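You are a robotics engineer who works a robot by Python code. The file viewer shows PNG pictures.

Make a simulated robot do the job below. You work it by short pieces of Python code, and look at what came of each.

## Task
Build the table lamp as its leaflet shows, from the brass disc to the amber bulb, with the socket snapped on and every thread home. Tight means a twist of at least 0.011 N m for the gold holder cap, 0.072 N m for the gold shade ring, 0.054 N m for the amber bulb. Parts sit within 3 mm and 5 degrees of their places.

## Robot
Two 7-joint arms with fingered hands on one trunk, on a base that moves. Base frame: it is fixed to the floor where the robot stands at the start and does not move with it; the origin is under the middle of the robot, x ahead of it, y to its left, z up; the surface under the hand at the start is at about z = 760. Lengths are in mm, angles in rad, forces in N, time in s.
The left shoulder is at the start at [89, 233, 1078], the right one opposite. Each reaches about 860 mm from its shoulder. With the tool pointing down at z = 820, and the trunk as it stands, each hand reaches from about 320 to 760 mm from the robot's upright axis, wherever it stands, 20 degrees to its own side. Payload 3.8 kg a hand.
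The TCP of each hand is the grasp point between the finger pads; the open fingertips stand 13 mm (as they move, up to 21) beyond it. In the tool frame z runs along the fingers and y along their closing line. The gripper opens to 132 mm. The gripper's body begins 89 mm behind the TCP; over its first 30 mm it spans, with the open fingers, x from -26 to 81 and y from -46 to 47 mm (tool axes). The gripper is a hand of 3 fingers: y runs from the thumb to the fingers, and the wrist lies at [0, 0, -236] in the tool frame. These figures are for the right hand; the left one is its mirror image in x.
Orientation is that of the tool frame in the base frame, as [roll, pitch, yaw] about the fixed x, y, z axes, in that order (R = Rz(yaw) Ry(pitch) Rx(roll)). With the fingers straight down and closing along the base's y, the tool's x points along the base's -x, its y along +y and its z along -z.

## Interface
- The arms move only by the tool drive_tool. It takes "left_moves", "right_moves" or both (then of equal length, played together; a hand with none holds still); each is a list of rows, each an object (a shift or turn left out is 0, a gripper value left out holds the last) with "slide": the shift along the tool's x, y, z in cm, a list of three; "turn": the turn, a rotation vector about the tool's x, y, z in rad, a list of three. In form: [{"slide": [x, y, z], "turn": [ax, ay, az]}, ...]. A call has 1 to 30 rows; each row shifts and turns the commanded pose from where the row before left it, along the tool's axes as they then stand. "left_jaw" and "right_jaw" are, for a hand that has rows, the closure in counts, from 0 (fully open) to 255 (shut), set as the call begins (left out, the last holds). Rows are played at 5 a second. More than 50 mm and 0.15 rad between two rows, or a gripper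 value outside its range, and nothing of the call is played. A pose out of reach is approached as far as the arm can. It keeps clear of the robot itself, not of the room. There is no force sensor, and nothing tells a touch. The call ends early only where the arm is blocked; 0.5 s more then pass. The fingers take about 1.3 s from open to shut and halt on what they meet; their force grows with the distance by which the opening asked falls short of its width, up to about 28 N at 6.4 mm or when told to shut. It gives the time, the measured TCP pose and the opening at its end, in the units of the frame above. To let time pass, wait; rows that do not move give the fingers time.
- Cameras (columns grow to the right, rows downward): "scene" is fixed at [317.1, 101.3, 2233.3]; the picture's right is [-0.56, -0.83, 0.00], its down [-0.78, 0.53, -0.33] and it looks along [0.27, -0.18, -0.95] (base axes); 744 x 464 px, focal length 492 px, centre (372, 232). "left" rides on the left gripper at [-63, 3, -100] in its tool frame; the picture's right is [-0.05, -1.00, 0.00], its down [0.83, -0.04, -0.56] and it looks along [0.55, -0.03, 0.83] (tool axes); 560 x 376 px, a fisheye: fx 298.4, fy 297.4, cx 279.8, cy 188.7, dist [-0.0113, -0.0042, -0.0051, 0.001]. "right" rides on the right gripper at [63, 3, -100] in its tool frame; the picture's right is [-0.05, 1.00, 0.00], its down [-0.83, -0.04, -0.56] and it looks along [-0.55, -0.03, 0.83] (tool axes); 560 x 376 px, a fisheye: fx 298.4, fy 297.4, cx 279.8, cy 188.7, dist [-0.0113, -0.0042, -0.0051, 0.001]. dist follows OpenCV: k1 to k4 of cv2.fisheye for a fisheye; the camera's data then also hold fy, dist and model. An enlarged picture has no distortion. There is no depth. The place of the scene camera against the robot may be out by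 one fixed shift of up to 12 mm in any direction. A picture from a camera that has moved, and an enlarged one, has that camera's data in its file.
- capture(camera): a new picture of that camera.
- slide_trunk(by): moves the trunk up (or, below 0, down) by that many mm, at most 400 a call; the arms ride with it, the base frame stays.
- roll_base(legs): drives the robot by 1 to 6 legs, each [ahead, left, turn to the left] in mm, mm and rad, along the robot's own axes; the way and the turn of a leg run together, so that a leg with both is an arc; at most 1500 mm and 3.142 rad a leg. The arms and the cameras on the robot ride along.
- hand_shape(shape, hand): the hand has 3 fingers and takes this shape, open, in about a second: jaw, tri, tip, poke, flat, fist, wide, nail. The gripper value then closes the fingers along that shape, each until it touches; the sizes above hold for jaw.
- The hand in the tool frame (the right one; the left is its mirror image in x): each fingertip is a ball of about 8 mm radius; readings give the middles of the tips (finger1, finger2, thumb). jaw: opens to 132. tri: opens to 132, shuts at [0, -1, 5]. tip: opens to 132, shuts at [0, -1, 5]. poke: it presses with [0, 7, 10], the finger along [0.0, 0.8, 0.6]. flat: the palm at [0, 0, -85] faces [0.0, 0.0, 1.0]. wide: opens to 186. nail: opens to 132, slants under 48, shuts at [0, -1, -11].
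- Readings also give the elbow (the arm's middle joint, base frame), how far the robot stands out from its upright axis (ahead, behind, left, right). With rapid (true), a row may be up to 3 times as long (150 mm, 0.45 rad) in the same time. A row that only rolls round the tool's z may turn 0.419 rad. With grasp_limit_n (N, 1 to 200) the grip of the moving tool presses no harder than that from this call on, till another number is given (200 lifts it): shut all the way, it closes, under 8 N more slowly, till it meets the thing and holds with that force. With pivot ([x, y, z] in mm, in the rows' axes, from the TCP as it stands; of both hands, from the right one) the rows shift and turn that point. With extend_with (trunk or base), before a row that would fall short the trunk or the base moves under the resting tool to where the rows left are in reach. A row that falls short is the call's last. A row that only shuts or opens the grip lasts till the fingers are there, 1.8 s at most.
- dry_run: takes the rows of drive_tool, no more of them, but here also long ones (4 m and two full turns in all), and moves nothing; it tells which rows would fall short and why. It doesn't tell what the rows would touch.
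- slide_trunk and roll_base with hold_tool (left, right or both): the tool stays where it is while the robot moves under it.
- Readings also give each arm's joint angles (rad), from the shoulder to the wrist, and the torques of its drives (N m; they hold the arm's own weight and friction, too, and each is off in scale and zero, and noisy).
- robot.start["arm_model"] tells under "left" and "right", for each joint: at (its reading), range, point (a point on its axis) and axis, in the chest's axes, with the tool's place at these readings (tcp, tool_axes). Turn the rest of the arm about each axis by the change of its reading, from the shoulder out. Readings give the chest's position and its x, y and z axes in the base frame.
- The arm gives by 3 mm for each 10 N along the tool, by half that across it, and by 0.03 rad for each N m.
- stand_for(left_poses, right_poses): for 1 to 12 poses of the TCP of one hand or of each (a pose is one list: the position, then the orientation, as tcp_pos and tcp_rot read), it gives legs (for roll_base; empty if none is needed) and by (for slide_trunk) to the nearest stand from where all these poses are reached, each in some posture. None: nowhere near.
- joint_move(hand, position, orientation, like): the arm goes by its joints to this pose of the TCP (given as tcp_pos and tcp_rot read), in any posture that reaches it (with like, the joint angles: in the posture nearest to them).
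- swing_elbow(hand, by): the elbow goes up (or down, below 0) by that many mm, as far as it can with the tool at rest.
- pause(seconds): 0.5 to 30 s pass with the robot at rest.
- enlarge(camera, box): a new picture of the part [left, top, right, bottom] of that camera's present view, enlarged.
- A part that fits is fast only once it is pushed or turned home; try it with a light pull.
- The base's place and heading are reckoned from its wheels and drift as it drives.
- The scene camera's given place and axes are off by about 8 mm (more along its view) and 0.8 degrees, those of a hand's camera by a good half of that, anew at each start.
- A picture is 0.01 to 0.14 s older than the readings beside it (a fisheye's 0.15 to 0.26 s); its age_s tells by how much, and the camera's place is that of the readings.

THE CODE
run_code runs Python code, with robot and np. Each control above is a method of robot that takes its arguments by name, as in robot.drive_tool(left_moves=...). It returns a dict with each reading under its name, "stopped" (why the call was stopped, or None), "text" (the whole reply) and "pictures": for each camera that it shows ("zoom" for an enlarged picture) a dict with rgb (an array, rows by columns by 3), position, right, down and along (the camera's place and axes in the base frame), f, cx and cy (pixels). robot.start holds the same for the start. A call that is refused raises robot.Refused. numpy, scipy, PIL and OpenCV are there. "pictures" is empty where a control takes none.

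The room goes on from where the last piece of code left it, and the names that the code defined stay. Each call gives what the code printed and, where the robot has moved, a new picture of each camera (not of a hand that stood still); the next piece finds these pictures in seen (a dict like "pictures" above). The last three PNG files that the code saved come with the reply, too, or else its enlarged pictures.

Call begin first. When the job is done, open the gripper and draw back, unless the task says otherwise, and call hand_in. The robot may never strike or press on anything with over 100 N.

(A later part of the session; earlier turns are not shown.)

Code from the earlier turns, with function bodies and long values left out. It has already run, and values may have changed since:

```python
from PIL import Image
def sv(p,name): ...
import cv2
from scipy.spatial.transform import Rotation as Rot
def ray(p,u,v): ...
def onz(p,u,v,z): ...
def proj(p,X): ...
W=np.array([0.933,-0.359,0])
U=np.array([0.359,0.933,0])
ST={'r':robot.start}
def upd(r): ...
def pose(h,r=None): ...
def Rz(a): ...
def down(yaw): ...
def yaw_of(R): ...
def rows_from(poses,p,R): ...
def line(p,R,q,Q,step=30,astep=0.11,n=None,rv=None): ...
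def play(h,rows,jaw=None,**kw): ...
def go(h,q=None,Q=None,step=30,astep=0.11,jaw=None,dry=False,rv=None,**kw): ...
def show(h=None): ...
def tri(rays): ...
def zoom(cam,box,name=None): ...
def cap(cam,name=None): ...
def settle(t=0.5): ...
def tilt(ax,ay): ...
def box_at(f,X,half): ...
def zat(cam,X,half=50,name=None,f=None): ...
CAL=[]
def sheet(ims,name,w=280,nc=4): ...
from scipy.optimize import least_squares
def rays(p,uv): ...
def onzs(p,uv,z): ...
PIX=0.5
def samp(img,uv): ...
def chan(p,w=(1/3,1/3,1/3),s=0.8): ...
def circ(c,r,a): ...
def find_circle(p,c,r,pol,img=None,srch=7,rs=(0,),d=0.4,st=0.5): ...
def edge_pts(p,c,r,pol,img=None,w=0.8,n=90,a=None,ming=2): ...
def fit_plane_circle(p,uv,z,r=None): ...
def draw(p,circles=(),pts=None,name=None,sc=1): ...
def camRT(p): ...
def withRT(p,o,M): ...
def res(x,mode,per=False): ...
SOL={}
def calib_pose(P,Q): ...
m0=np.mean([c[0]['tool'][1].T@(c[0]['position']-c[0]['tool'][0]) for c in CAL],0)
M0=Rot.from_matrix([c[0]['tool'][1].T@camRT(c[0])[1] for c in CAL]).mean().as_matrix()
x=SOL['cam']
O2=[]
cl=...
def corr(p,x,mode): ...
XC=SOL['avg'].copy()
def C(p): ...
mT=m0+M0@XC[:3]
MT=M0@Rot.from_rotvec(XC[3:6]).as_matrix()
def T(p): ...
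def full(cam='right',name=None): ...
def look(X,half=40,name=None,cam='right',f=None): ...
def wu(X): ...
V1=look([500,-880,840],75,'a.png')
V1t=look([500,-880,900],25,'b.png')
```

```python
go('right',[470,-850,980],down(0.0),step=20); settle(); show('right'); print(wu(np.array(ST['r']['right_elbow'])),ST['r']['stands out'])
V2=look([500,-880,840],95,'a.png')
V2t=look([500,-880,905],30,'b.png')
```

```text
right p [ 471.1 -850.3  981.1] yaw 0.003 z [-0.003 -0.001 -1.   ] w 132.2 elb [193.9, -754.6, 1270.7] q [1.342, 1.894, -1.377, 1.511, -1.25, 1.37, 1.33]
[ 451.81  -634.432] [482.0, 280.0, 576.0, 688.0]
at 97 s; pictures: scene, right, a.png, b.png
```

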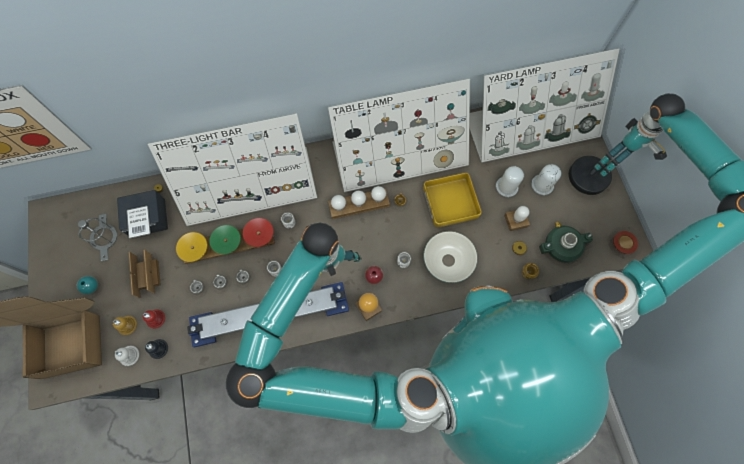

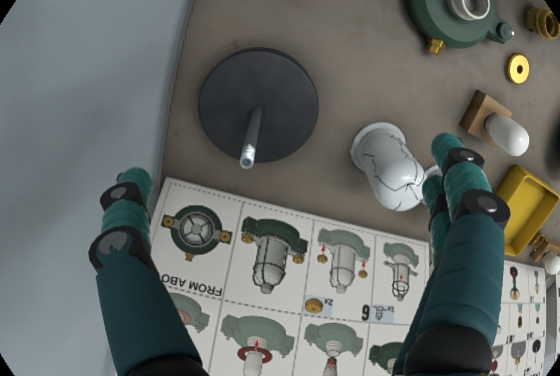

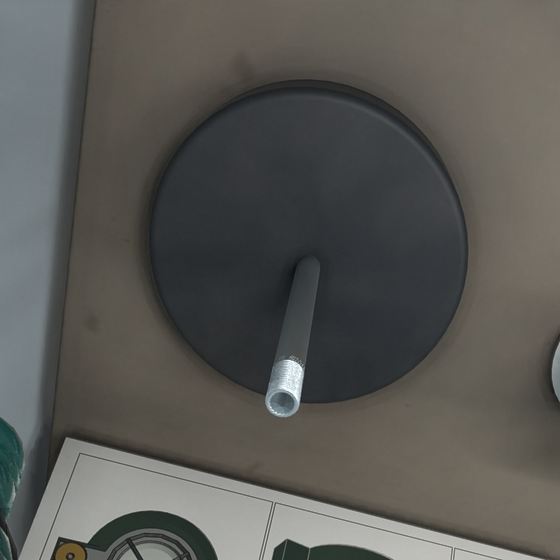

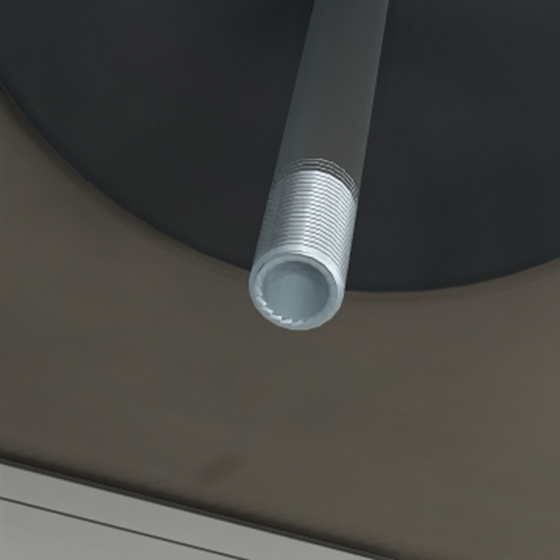

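```python
X,e=tri([ray(V1t,310,298),ray(V2t,297,290)]); print('tip',X,e); ROD=X.copy()
X,e=tri([ray(V1,316,196),ray(V2,309,266)]); print('foot',X,e)
for uv in [(96,0),(75,220),(52,425)]:
    X=onz(V2,*uv,761); print(X,wu(X))
for uv in [(0,163),(330,483)]:
    X=onz(V1,*uv,761); print(X,wu(X))
print(wu(ROD))
for uv in [(150,240),(468,255),(300,403)]: print(np.linalg.norm(onz(V2,*uv,781)[:2]-ROD[:2]))
draw(V2t,[(ROD,5),(ROD,3.3),(ROD-[0,0,20],5)],name='a.png')
draw(V1,[([*ROD[:2],781],60),([*ROD[:2],761],60),([*ROD[:2],781],5)],name='b.png');
```

```text
tip [ 503.333 -879.535  901.757] [0.7402555842281766, 0.7402555842280594]
foot [ 502.621 -879.515  785.792] [0.5401810777209567, 0.540181077720883]
[ 406.22  -951.451  761.   ] [ 720.575 -741.87 ]
[ 485.224 -980.499  761.   ] [ 804.713 -740.61 ]
[  585.484 -1019.129   761.   ] [ 912.124 -740.658]
[ 403.627 -949.972  761.   ] [ 717.624 -741.422]
[  597.187 -1021.156   761.   ] [ 923.771 -738.348]
[ 785.363 -639.91 ]
65.85881839806777
65.8742016588858
65.70528917651623
at 97 s; pictures: a.png, b.png
```

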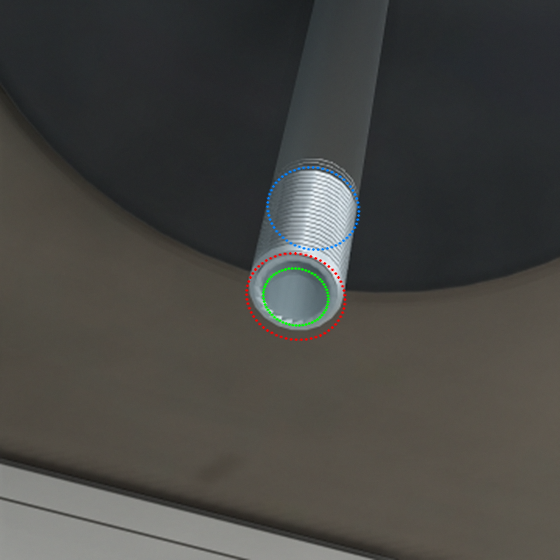

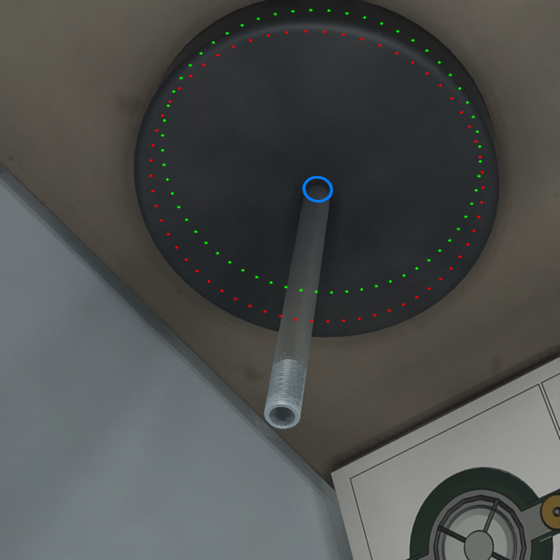

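```python
go('right',[470,-760,1000],down(0.0)); go('right',[440,-535,960],down(0.0)); show('right'); print(wu(np.array(ST['r']['right_elbow'])))
Z0={'slide':[0,0,0],'turn':[0,0,0]}
def grip(c,h='right',n=1,**kw):
    r=upd(robot.drive_tool(**{h+'_moves':[Z0]*n,h+'_jaw':int(c)},**kw)); return r
def tips(h='right'): return np.array(ST['r'][h+'_fingertips'])
TAB={}; ims=[]
for sh in ['jaw','tri','tip','nail']:
    upd(robot.hand_shape(shape=sh,hand='right')); TAB[sh]=[]
    for c in [0,60,120,150,170,190,210,235,255]:
        r=grip(c); TAB[sh].append((c,r['right_grip_width'],tips())); print(sh,c,r['right_grip_width'],tips().tolist())
        if c in(150,190,235): ims.append(cap('right')['rgb'])
upd(robot.hand_shape(shape='jaw',hand='right'))
sheet(ims,'a.png',w=420,nc=3)
```

```text
right p [ 438.6 -533.7  958. ] yaw -0.008 z [ 0.003 -0.006 -1.   ] w 132.2 elb [245.3, -752.5, 1251.9] q [1.358, 1.724, -1.155, 2.489, -1.464, 1.365, 2.532]
[ 499.012 -614.02 ]
jaw 0 132.2 [[11.9, 74.0, 4.5], [-12.3, 73.7, 4.1], [0.0, -74.5, 3.9]]
jaw 60 95.4 [[11.5, 56.8, 4.7], [-11.6, 57.3, 5.6], [0.2, -59.0, 3.8]]
jaw 120 69.1 [[12.4, 42.1, 5.1], [-11.9, 42.3, 4.8], [-0.3, -43.3, 3.3]]
jaw 150 54.2 [[12.3, 35.1, 4.8], [-12.3, 34.7, 4.8], [0.1, -36.1, 4.2]]
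jaw 170 44.2 [[12.4, 29.2, 4.9], [-12.1, 29.5, 4.7], [0.9, -31.2, 3.8]]
jaw 190 34.6 [[12.4, 25.0, 5.2], [-11.9, 23.9, 5.2], [0.1, -25.3, 3.7]]
jaw 210 21.0 [[12.4, 18.0, 5.4], [-11.9, 18.3, 4.5], [-0.6, -18.7, 3.8]]
jaw 235 10.9 [[11.7, 13.9, 4.7], [-12.1, 12.8, 5.2], [0.2, -13.3, 4.0]]
jaw 255 0.0 [[11.1, 3.7, 3.9], [-11.7, 3.9, 3.6], [0.1, -3.1, 1.5]]
tri 0 131.9 [[12.0, 73.1, 6.7], [-12.2, 73.7, 5.9], [-0.3, -75.6, 3.8]]
tri 60 95.6 [[12.3, 57.6, 5.9], [-12.5, 57.5, 6.1], [-0.3, -59.4, 5.3]]
tri 120 68.6 [[11.9, 42.4, 5.7], [-11.4, 42.3, 4.5], [0.4, -43.9, 3.8]]
tri 150 54.0 [[11.4, 35.3, 5.6], [-12.2, 33.5, 5.0], [0.1, -35.6, 3.7]]
tri 170 38.5 [[11.8, 25.9, 4.1], [-11.9, 25.2, 3.8], [-0.4, -24.1, 1.5]]
tri 190 32.5 [[12.3, 23.8, 5.7], [-12.0, 23.9, 5.5], [-0.4, -24.6, 4.3]]
tri 210 23.1 [[11.8, 19.1, 4.6], [-12.1, 19.2, 4.7], [0.7, -19.7, 3.9]]
tri 235 9.3 [[11.9, 12.2, 5.1], [-12.4, 12.0, 5.2], [0.2, -13.2, 4.0]]
tri 255 0.0 [[11.4, 4.4, 3.6], [-12.1, 4.8, 4.4], [-0.5, -3.7, 3.1]]
tip 0 132.2 [[11.4, 73.6, 5.3], [-12.7, 73.4, 5.1], [0.0, -75.9, 4.5]]
tip 60 100.9 [[11.6, 57.7, 5.6], [-10.9, 57.5, 6.2], [-0.6, -59.9, 3.5]]
tip 120 68.5 [[12.4, 41.8, 4.9], [-11.9, 41.9, 5.3], [0.5, -43.4, 3.9]]
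tip 150 54.4 [[11.9, 34.7, 5.2], [-11.9, 35.5, 4.4], [0.2, -36.0, 4.3]]
tip 170 40.9 [[12.1, 26.8, 4.9], [-11.5, 27.7, 4.0], [0.0, -26.9, 2.7]]
tip 190 33.1 [[10.9, 22.6, 5.2], [-12.0, 22.9, 5.0], [-0.6, -24.0, 4.4]]
tip 210 22.8 [[11.9, 18.1, 3.5], [-12.5, 18.2, 4.1], [-0.4, -17.2, 2.5]]
tip 235 9.7 [[11.2, 11.6, 5.2], [-11.5, 11.8, 5.4], [0.2, -13.2, 3.6]]
tip 255 0.1 [[12.2, 4.3, 4.5], [-11.9, 5.7, 4.5], [0.1, -3.8, 2.2]]
nail 0 132.0 [[11.9, 74.1, 5.1], [-12.2, 73.7, 5.3], [-0.6, -75.3, 4.5]]
nail 60 100.6 [[11.9, 58.3, 5.4], [-12.2, 60.0, 4.8], [-0.9, -59.5, 3.5]]
nail 120 70.0 [[12.3, 41.5, 4.9], [-11.9, 42.7, 3.1], [0.4, -45.1, 2.7]]
nail 150 54.3 [[11.8, 34.3, -6.3], [-11.9, 33.7, -5.9], [-0.6, -35.4, -7.1]]
nail 170 43.1 [[11.8, 29.6, -10.5], [-11.6, 30.1, -11.1], [-0.4, -31.1, -11.9]]
nail 190 33.8 [[11.5, 24.9, -10.9], [-12.0, 24.4, -9.7], [-0.1, -24.7, -12.8]]
nail 210 23.0 [[12.2, 18.9, -10.7], [-11.7, 19.0, -11.3], [0.7, -21.0, -11.6]]
nail 235 9.6 [[11.4, 13.0, -10.8], [-11.9, 12.4, -10.8], [0.0, -14.0, -11.4]]
nail 255 0.1 [[12.1, 2.8, -11.4], [-12.0, 4.4, -11.9], [0.0, -4.8, -14.3]]
at 144 s; pictures: scene, right, a.png
```

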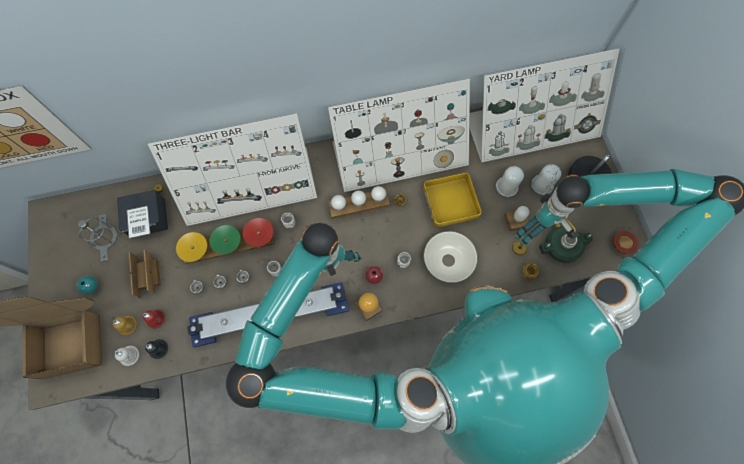

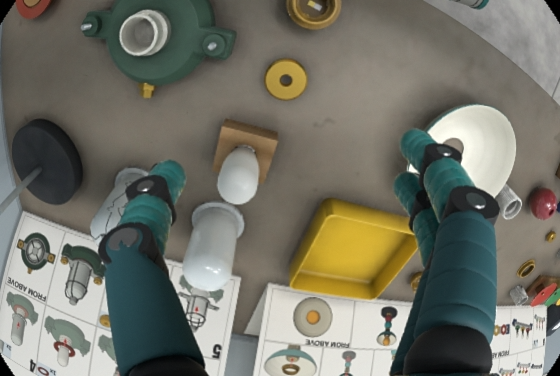

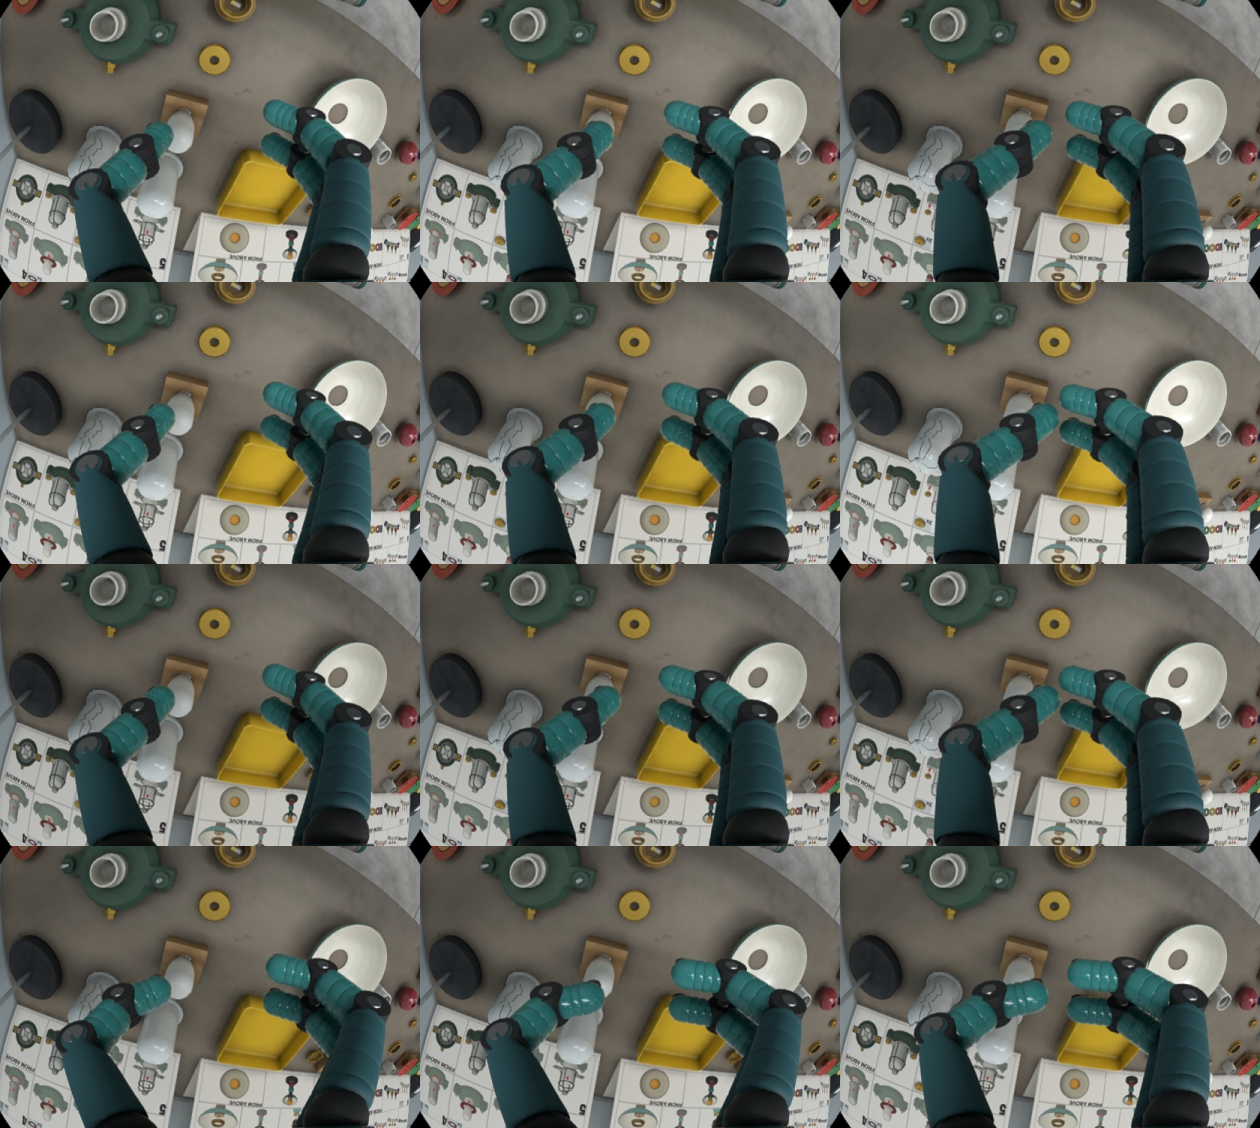

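```python
def cnt(w): return int(round(255*(1-w/132.)))
def locate(p,c,r,pol,srch=6,w=0.6,img=None,fixr=False,rs=(0,),verbose=True):
    cl,rl,s=find_circle(p,c,r,pol,srch=srch,st=0.4,img=img,rs=rs)
    for _ in range(2):
        uv=edge_pts(p,cl,rl,pol,w=w,img=img); cl,rl,e=fit_plane_circle(p,uv,cl[2],r if fixr else None)
    ok=np.abs(e)<0.25
    if verbose: print('circle',cl,'r %.2f n %d med %.3f'%(rl,ok.sum(),np.median(np.abs(e))))
    return cl,rl,uv[ok]
go('right',[440,-535,860],down(-0.1),jaw=cnt(70)); settle(); show('right')
z=look([439,-534,770],50)
D,_,uv=locate(z,[439,-534,770.75],6.57,1,srch=10); D2,_,uv2=locate(z,D,19.95,-1,srch=0.5)
draw(z,pts=np.vstack([uv,uv2]),name='a.png');
```

```text
right p [ 441.3 -536.2  858.4] yaw -0.094 z [ 0.003  0.001 -1.   ] w 70.1 elb [273.4, -754.4, 1210.5] q [1.232, 1.592, -1.391, 2.423, -1.794, 1.19, 2.683]
circle [ 437.856 -531.546  770.75 ] r 6.54 n 90 med 0.011
circle [ 437.861 -531.545  770.75 ] r 19.84 n 90 med 0.015
at 146 s; pictures: scene, right, a.png
```

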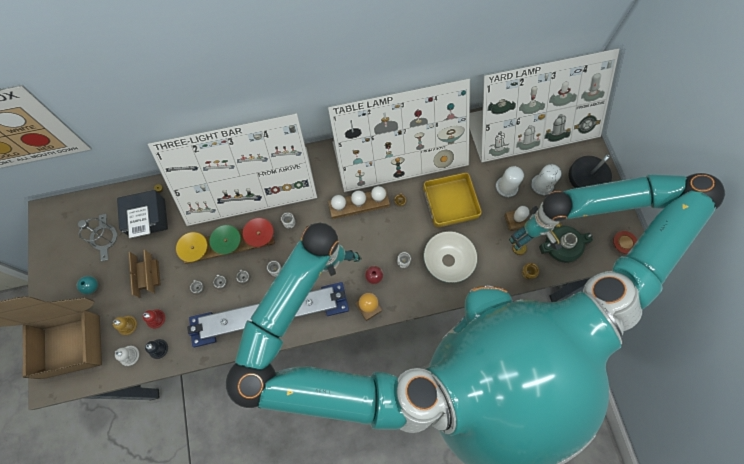

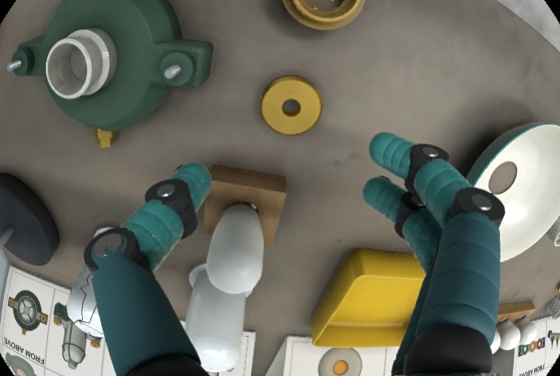

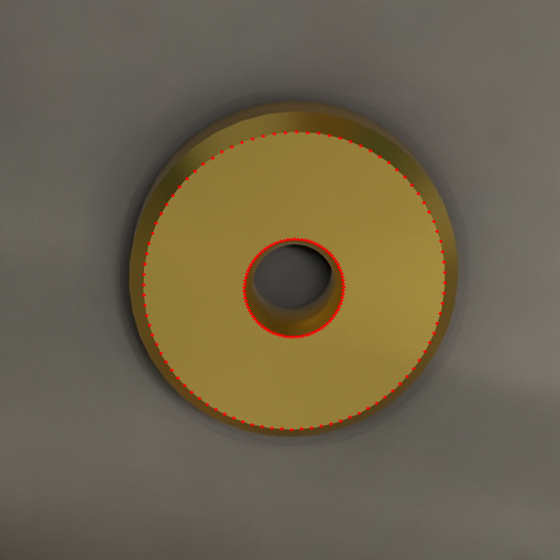

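```python
def ortho(p,c,half=120,z=None,sc=3,name=None,marks=(),grid=20):
    z=c[2] if z is None else z
    n=int(2*half*sc); g=(np.arange(n)+0.5)/sc-half
    YY,XX=np.meshgrid(-g,-g)   # up = +x, left = +y
    uv=proj(p,np.stack([c[0]+XX.ravel(),c[1]+YY.ravel(),np.full(n*n,z)],1))-PIX
    im=cv2.remap(p['rgb'],uv[:,0].reshape(n,n).astype('f4'),uv[:,1].reshape(n,n).astype('f4'),cv2.INTER_CUBIC)
    for k in np.arange(-(half//grid)*grid,half+1e-6,grid):
        for j in np.arange(-(half//grid)*grid,half+1e-6,grid):
            cv2.circle(im,(int((k+half)*sc),int((j+half)*sc)),1,(255,255,255),-1)
    for X,r in marks:
        cv2.circle(im,(int((half-(X[1]-c[1]))*sc),int((half-(X[0]-c[0]))*sc)),int(r*sc),(255,0,0),1,cv2.LINE_AA)
    if name: Image.fromarray(im).save(name)
    return im
def foot(c,yaw,w):
    R=down(yaw); h=w/2+8
    return [(c+R@np.array(t),8) for t in ([12,h,0],[-12,h,0],[0,-h,0],[0,-h-20,0],[12,h+20,0],[-12,h+20,0])]+[(c+R@np.array([68,0,0]),18)]
f=full()
ortho(f,D,z=780,name='a.png',marks=foot(D,0.3,56));
f0=C(CAL[3][0]); 
X,e=tri([ray(f,171,73),ray(C(CAL[0][0]),*proj(C(CAL[0][0]),onz(f,171,73,795))[0])]); 
sv(zoom('right',[100,10,330,300]),'b.png')
```

```text
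at 146 s; pictures: a.png, b.png
```

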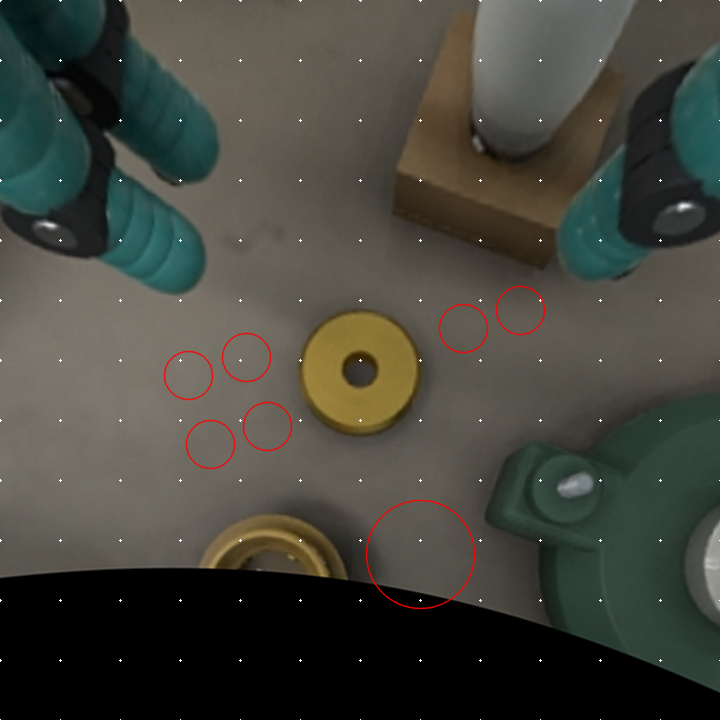

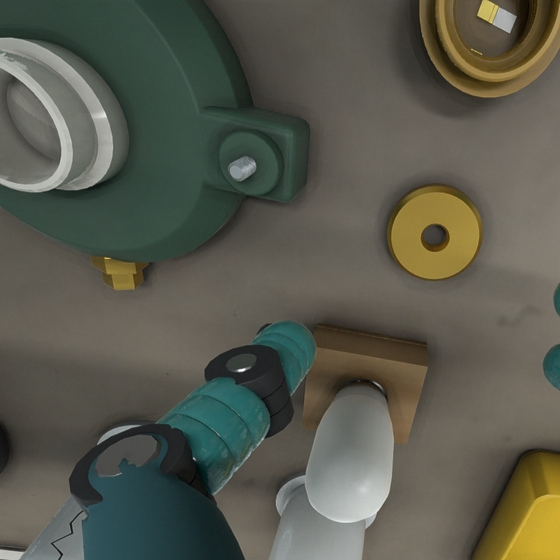

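```python
def tool_now(f=None):
    # best guess of the tool pose (both readings averaged)
    f=f or full(); o,M=camRT(f); R=M@MT.T; return o-R@mT,R
Q=down(0.05)
go('right',[D[0],D[1]-0.7,795],Q,step=12,jaw=cnt(62)); settle(); show('right')
f=full(); z=look(D,75,f=f)
D,_,uv=locate(z,[D[0],D[1],770],6.57,1,srch=4); D2,_,uv2=locate(z,D,19.95,-1,srch=0.5)
t,R=tool_now(f); print('tool',t,'disc in tool',R.T@(D-t))
draw(z,pts=np.vstack([uv,uv2]),name='a.png');
```

```text
right p [ 439.6 -530.3  797.1] yaw 0.048 z [-0.002  0.    -1.   ] w 61.8 elb [290.6, -751.9, 1171.4] q [1.114, 1.468, -1.45, 2.347, -1.981, 1.134, 2.606]
circle [ 438.611 -532.032  770.   ] r 6.56 n 90 med 0.014
circle [ 438.631 -532.036  770.   ] r 19.91 n 90 med 0.013
tool [ 438.377 -529.986  796.546] disc in tool [-0.221 -2.083 26.543]
at 148 s; pictures: scene, right, a.png
```

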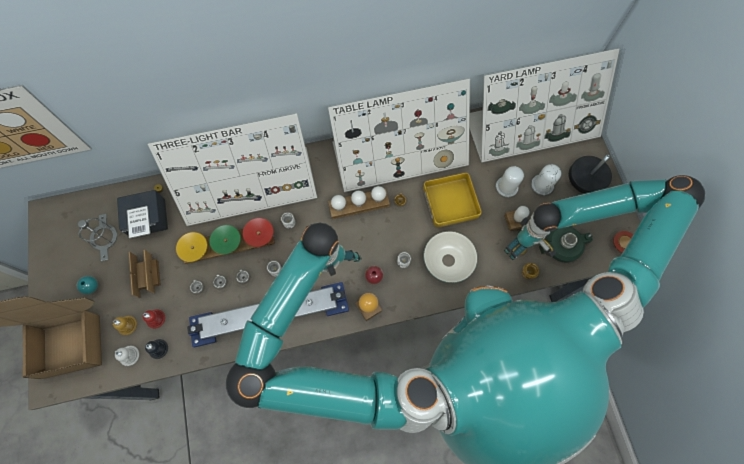

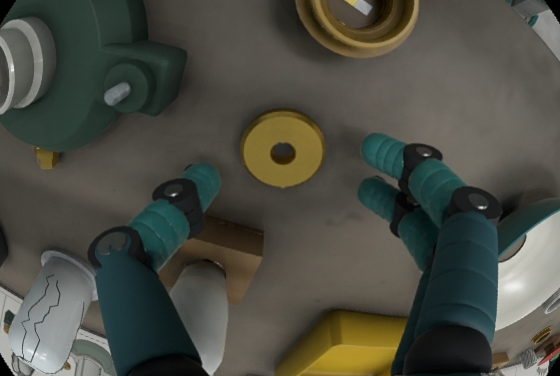

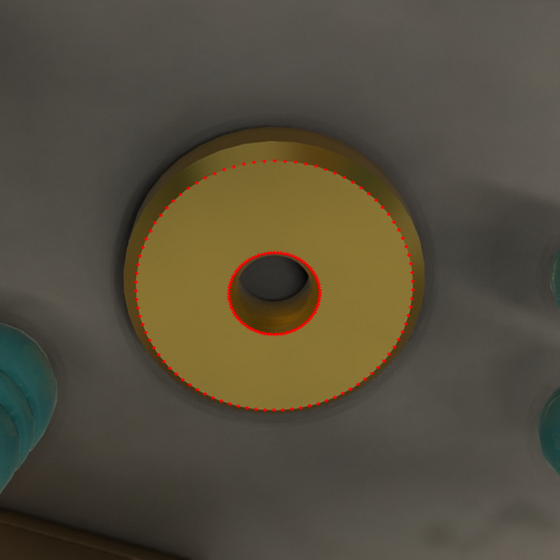

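```python
def frame_of(n):
    n=np.array(n,float); n/=np.linalg.norm(n)
    a=np.cross([0,0,1.],n); s=np.linalg.norm(a)
    if s<1e-9: return np.eye(3) if n[2]>0 else np.diag([1.,-1,-1])
    return Rot.from_rotvec(a/s*np.arctan2(s,n[2])).as_matrix()
def inframe(p,c,F):
    # picture with its camera given in the frame (origin c, axes F)
    o,M=camRT(p); return withRT(p,F.T@(o-c),F.T@M)
def fit3d(p,items,c,F,free=(1,1,1,1,1)):
    # items: (uv, r, h): edge points on a circle of radius r at height h along the axis F[:,2] through c
    free=np.array(free,bool)
    def un(x):
        y=np.zeros(5); y[free]=x
        return c+F@y[:3],F@Rot.from_rotvec([y[3],y[4],0]).as_matrix()
    def f(x):
        q=inframe(p,*un(x))
        return np.concatenate([np.linalg.norm(onzs(q,uv,h)[:,:2],axis=1)-r for uv,r,h in items if len(uv)])
    s=least_squares(f,np.zeros(free.sum()),loss='cauchy',f_scale=0.1,x_scale=np.array([1,1,1,.01,.01])[free])
    return (*un(s.x),np.median(np.abs(s.fun)))
def track(p,model,c,F,ws=(1.5,0.8,0.5),free=(1,1,1,1,1),name=None):
    # model: (r,h,pol,angles or None,[channel])
    for w in ws:
        q=inframe(p,c,F)
        items=[(edge_pts(q,[0,0,m[1]],m[0],m[2],w=w,a=m[3],img=chan(p,m[4]) if len(m)>4 else None),m[0],m[1]) for m in model]
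        c,F,e=fit3d(p,items,c,F,free)
    if name: draw(inframe(p,c,F),[([0,0,m[1]],m[0]) for m in model],pts=np.vstack([i[0] for i in items]),name=name)
    return c,F,e,[len(i[0]) for i in items]
DISC=[(19.97,0,-1,None),(6.58,0,1,None)]
c,F,e,n=track(z,DISC,D,np.eye(3)); print(c,F[:,2],e,n)
q=inframe(z,c,F)
draw(q,[([0,0,-2],22),([0,0,-8],22),([0,0,-6],22),([0,0,-9],5.6),([0,0,-7],5.6),([0,0,-1],5.6)],name='a.png',sc=2);
```

```text
[ 438.839 -532.025  769.565] [-0.001  0.002  1.   ] 0.015400497589943996 [90, 90]
at 148 s; pictures: a.png
```

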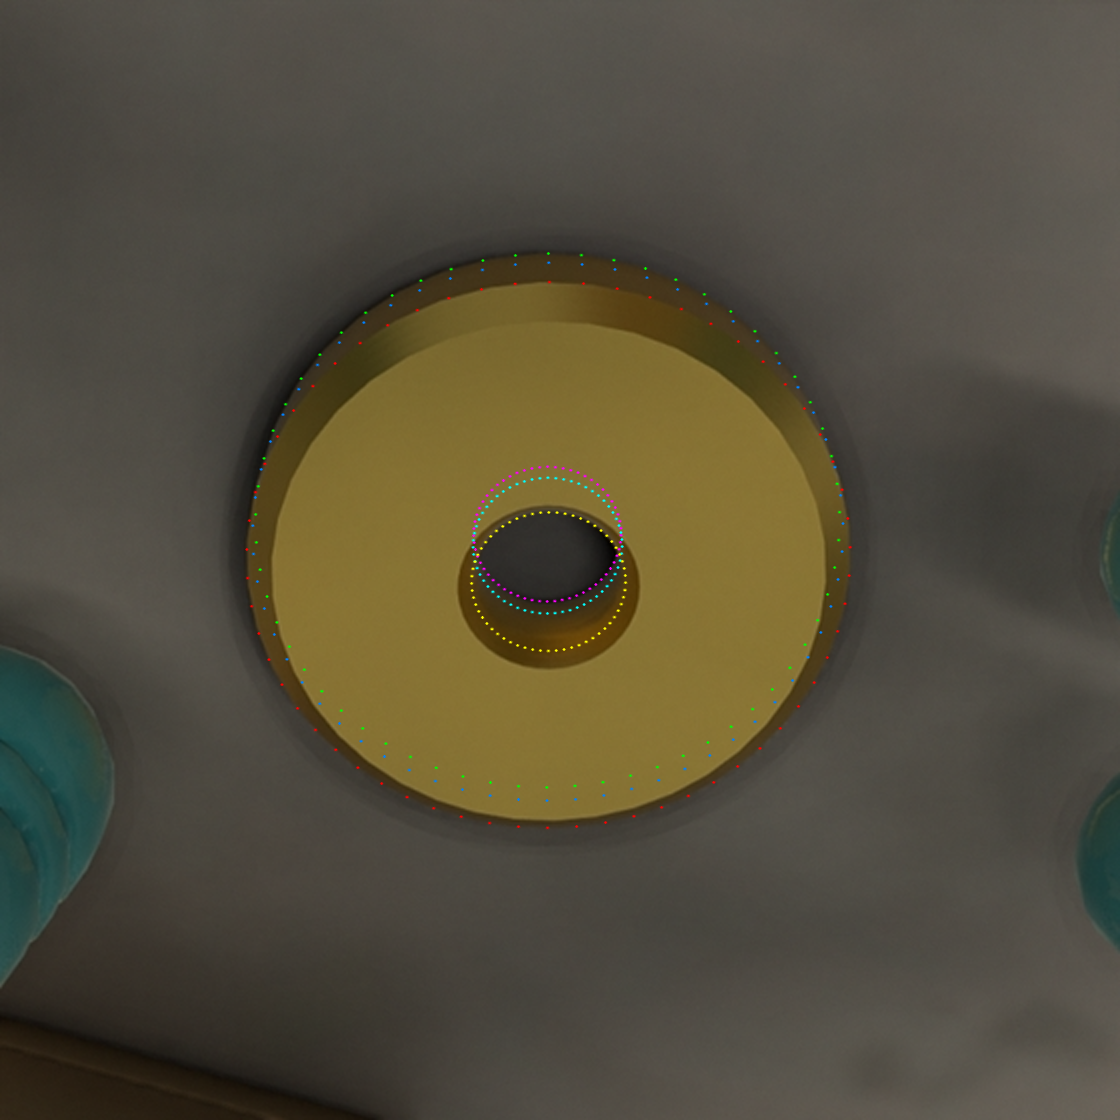

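```python
def rel(d=(0,0,0),rv=(0,0,0),h='right',step=8,astep=0.1,n=None,hold=0,**kw):
    d=np.array(d,float); rv=np.array(rv,float)
    ps=line(np.zeros(3),np.eye(3),d,None,step,astep,n,rv=rv)
    return play(h,rows_from(ps,np.zeros(3),np.eye(3))+[Z0]*hold,**kw)
def relw(d,h='right',**kw):
    return rel(pose(h)[1].T@np.array(d,float),h=h,**kw)
FLIP=np.diag([1.,-1,-1])   # a part's up axis is the tool's -z
def in_tool(c,F,z):
    o,M=camRT(z); R=M@MT.T; t=o-R@mT
    return R.T@(c-t),R.T@F
cT,FT=in_tool(c,F,z); print(cT,FT[:,2])
rel([cT[0],cT[1]-0.7,cT[2]-6],step=5); settle()
def meas(model,cT,FT,half=75,name='a.png',ws=(3,1.5,0.8,0.5),free=(1,1,1,1,1),pic=None):
    z=pic
    if z is None:
        f=T(cap('right')); z=zoom('right',box_at(f,cT,half)); z['tool']=pose('right'); z['cam']='right'
    c,F,e,n=track(T(z),model,np.array(cT,float),FT,ws=ws,free=free,name=name)
    print('in tool',c,'axis',F[:,2],'err %.3f'%e,n); ST['z']=z
    return c,F
cT,FT=meas(DISC,[0,0.7,6],FT); show('right')
```

```text
[-0.451 -2.088 26.977] [ 0.005  0.003 -1.   ]
in tool [-0.557 -0.251  6.677] axis [ 0.004  0.003 -1.   ] err 0.016 [87, 90]
right p [ 439.1 -531.1  777. ] yaw 0.048 z [-0.002 -0.001 -1.   ] w 61.8 elb [292.9, -750.0, 1154.2] q [1.073, 1.435, -1.464, 2.309, -2.032, 1.11, 2.608]
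at 150 s; pictures: scene, right, a.png
```

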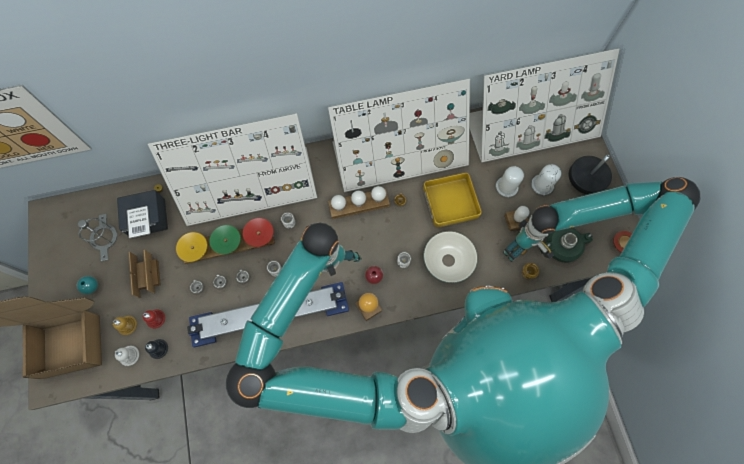

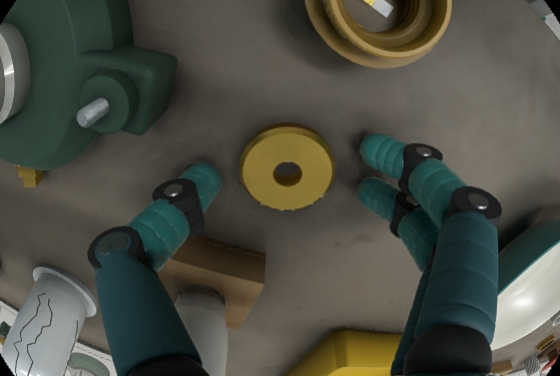

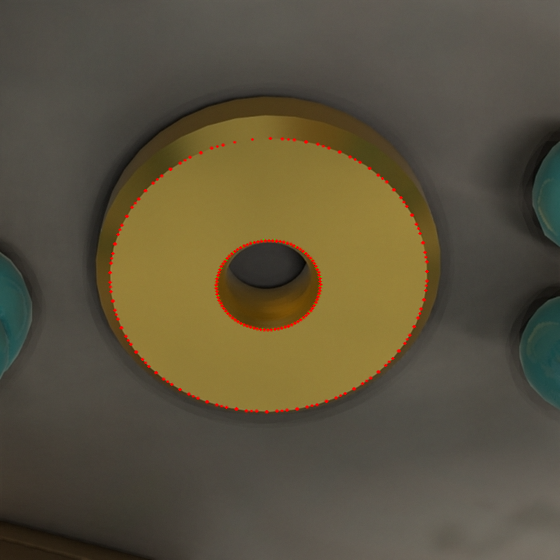

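```python
rel([cT[0],cT[1]-0.7,cT[2]-3.0],n=2); settle()
cT,FT=meas(DISC,[0,0.7,3],FT)
r=grip(255,n=2,grasp_limit_n=10); settle(); show('right'); print(tips())
cT,FT=meas(DISC,cT,FT,name='b.png')
```

```text
in tool [-0.346  1.293  4.397] axis [ 0.002  0.005 -1.   ] err 0.014 [86, 90]
right p [ 439.3 -534.3  774.5] yaw 0.046 z [-0.002  0.001 -1.   ] w 36.9 elb [293.9, -748.6, 1156.1] q [1.068, 1.435, -1.464, 2.3, -2.035, 1.105, 2.602]
[[ 12.2  25.3   5.6]
 [-12.3  24.8   5. ]
 [  0.3 -27.3   5.3]]
in tool [-0.57   1.322  4.141] axis [ 0.005  0.004 -1.   ] err 0.016 [83, 90]
at 153 s; pictures: scene, right, a.png, b.png
```

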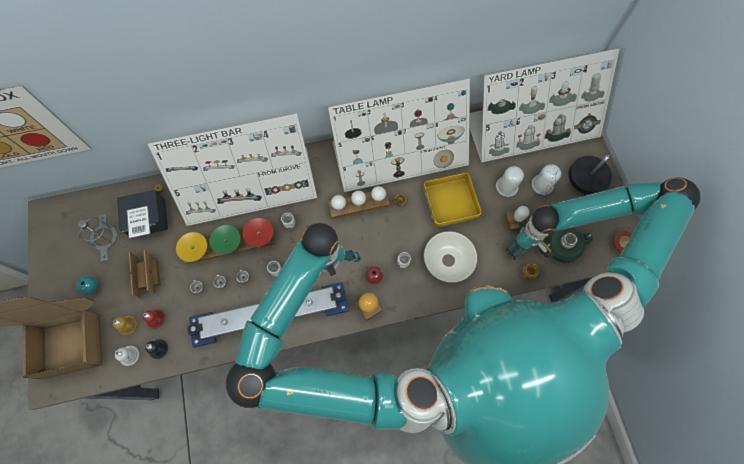

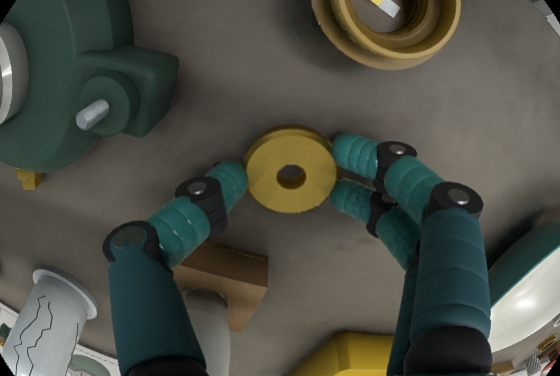

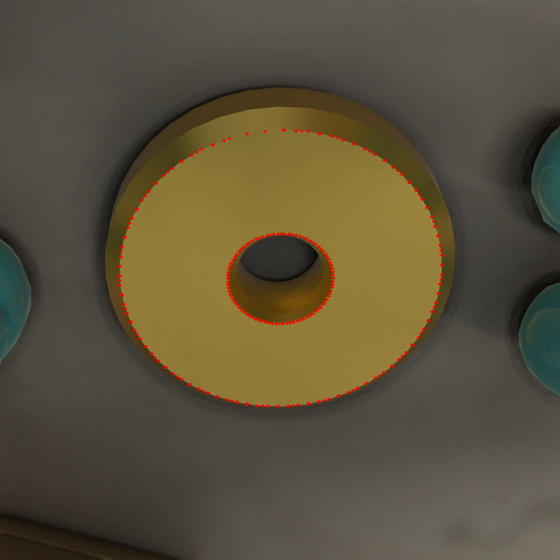

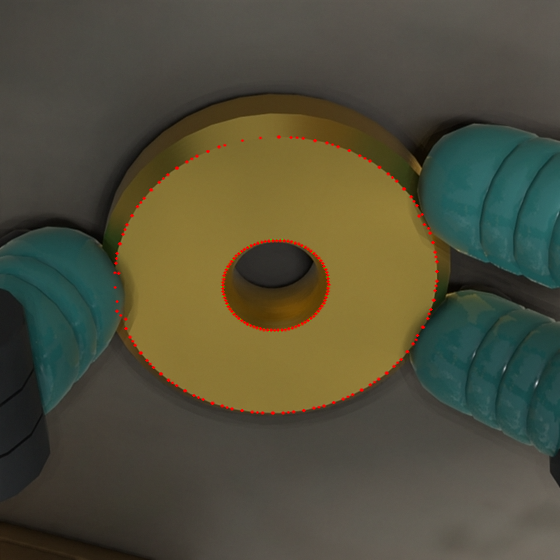

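```python
relw([0,0,12],step=4); settle(); show('right'); print(tips())
cT,FT=meas(DISC,cT,FT,name='b.png')
```

```text
right p [ 438.5 -533.2  785.5] yaw 0.048 z [-0.002 -0.001 -1.   ] w 2.8 elb [296.1, -752.1, 1165.8] q [1.082, 1.454, -1.452, 2.323, -2.009, 1.119, 2.597]
[[ 12.   10.2   5.1]
 [-11.8   9.8   6. ]
 [ -0.4 -11.1   3.2]]
in tool [-0.216  1.664  2.144] axis [ 0.062 -0.007 -0.998] err 0.225 [28, 33]
at 155 s; pictures: scene, right, b.png
```

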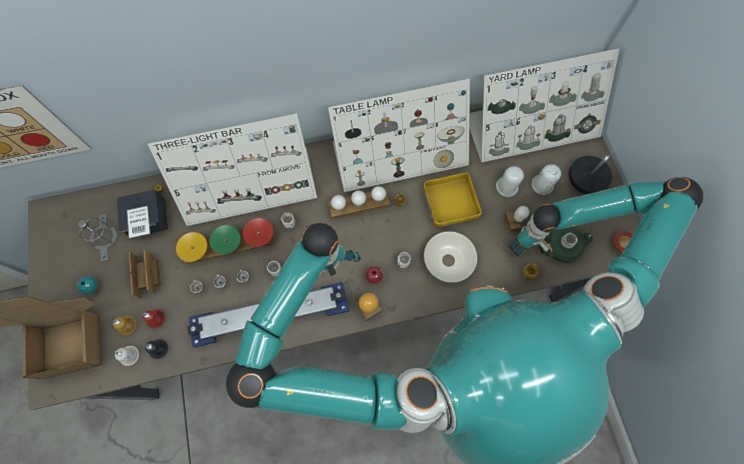

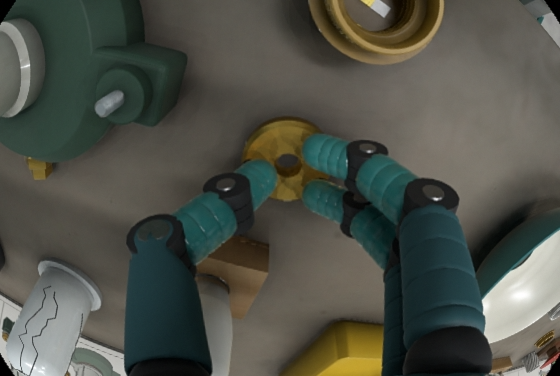

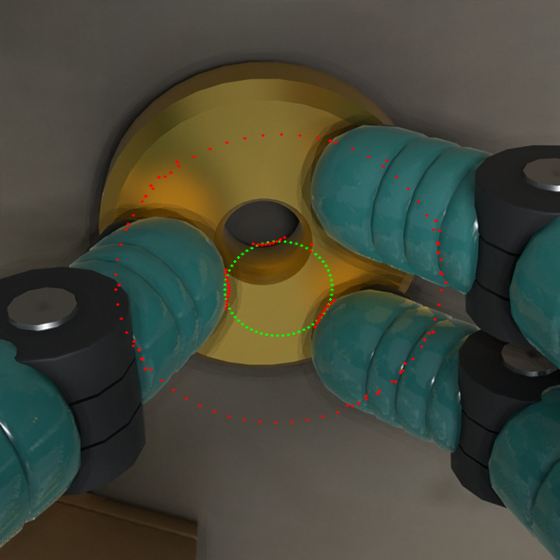

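```python
relw([0,0,4],step=4); grip(cnt(60),n=2); settle(); show('right'); print(tips())
cT,FT=meas(DISC,[0,1,18],FLIP,name='b.png',ws=(4,3,1.5,0.8,0.5)); sv(ST['z'],'a.png')
```

```text
right p [ 437.5 -533.1  789.5] yaw 0.048 z [-0.002 -0.001 -1.   ] w 59.9 elb [292.7, -752.8, 1165.6] q [1.087, 1.463, -1.447, 2.33, -1.998, 1.122, 2.595]
[[ 12.3  37.8   5.3]
 [-11.7  38.2   5. ]
 [  0.  -39.6   3.8]]
in tool [-0.773 -0.013 18.888] axis [ 0.005  0.003 -1.   ] err 0.015 [90, 90]
at 158 s; pictures: scene, right, b.png, a.png
```

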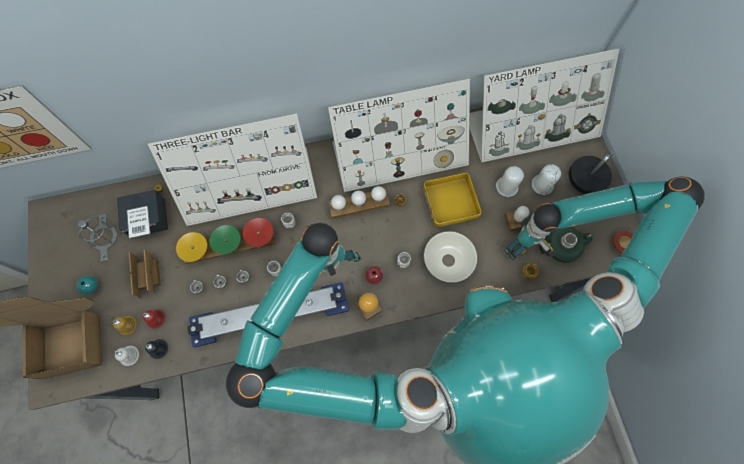

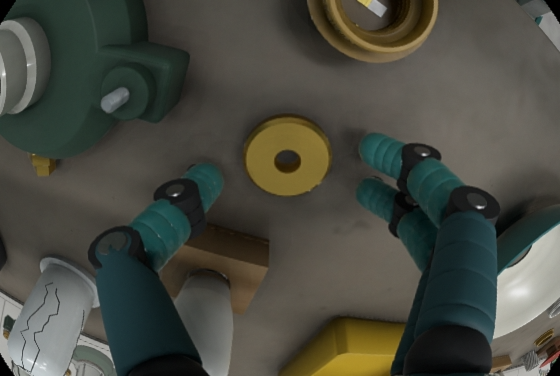

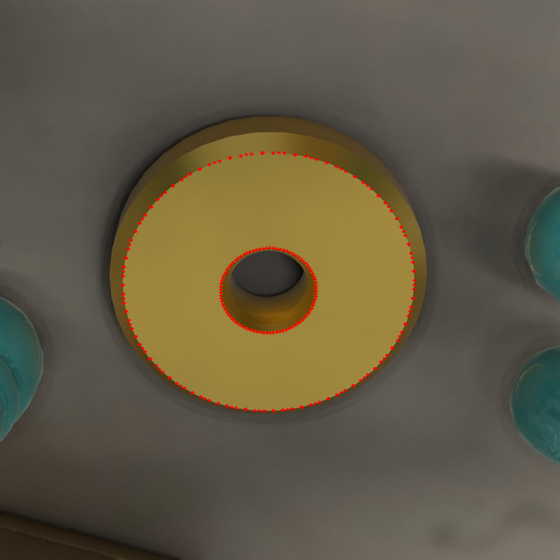

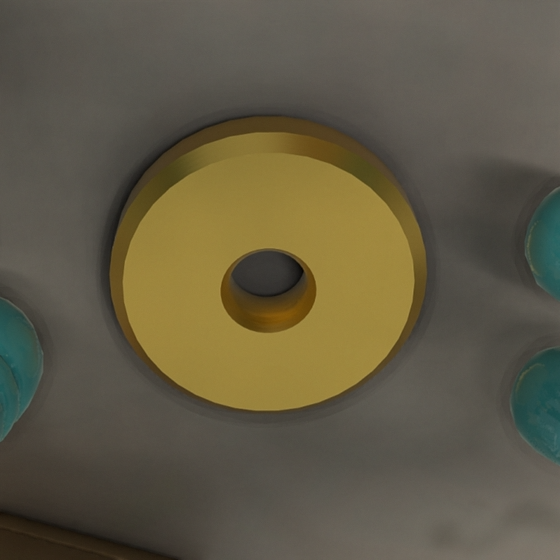

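```python
def sphere_outline(p,c,r,n=40):
    o=np.array(p['position']); d=c-o; L=np.linalg.norm(d); F=frame_of(d)
    a=np.linspace(0,2*np.pi,n,endpoint=False); rr=r*np.sqrt(1-(r/L)**2)
    return proj(p,o+d*(1-(r/L)**2)+rr*(np.cos(a)[:,None]*F[:,0]+np.sin(a)[:,None]*F[:,1]))
zz=T(zoom('right',[160,80,420,240]))
draw(zz,pts=np.vstack([sphere_outline(zz,t,8) for t in tips()]),name='c.png',sc=2)
rel([cT[0],cT[1]-0.7,cT[2]-5],step=5,jaw=cnt(54)); settle()
for k in range(5):
    cT,FT=meas(DISC,[0,0.7,5] if k==0 else cT,FT); print('   ',pose('right')[0],ST['r']['right_joint torques'],tips()[:,2])
    if k<4: rel([0,0,1.0]); settle()
```

```text
in tool [0.589 0.242 5.164] axis [ 0.003  0.003 -1.   ] err 0.014 [86, 90]
    [ 440.9 -533.9  775.2] [9.96, 8.26, 4.57, 1.53, -0.14, 0.02, -0.21] [5.9 5.1 4.2]
in tool [0.654 0.207 4.457] axis [ 0.004  0.003 -1.   ] err 0.014 [86, 90]
    [ 440.7 -533.   773.1] [9.35, 8.17, 4.29, 1.52, -0.13, 0.04, -0.19] [5.9 5.1 4.2]
in tool [0.644 0.244 4.46 ] axis [ 0.003  0.003 -1.   ] err 0.015 [86, 90]
    [ 440.7 -533.   773.1] [9.32, 7.76, 4.32, 1.31, -0.14, 0.05, -0.19] [5.9 5.1 4.2]
in tool [0.759 0.678 4.02 ] axis [ 0.003  0.009 -1.   ] err 0.014 [86, 90]
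    [ 440.8 -533.5  772.7] [8.48, 8.17, 3.86, 0.52, -0.35, 0.12, -0.17] [5.9 5.1 4.2]
in tool [0.855 0.52  3.817] axis [ 0.004  0.009 -1.   ] err 0.015 [86, 90]
    [ 440.9 -533.3  772.6] [8.97, 7.58, 3.73, 0.38, -0.57, -0.01, -0.15] [5.9 5.1 4.2]
at 163 s; pictures: scene, right, c.png, a.png
```

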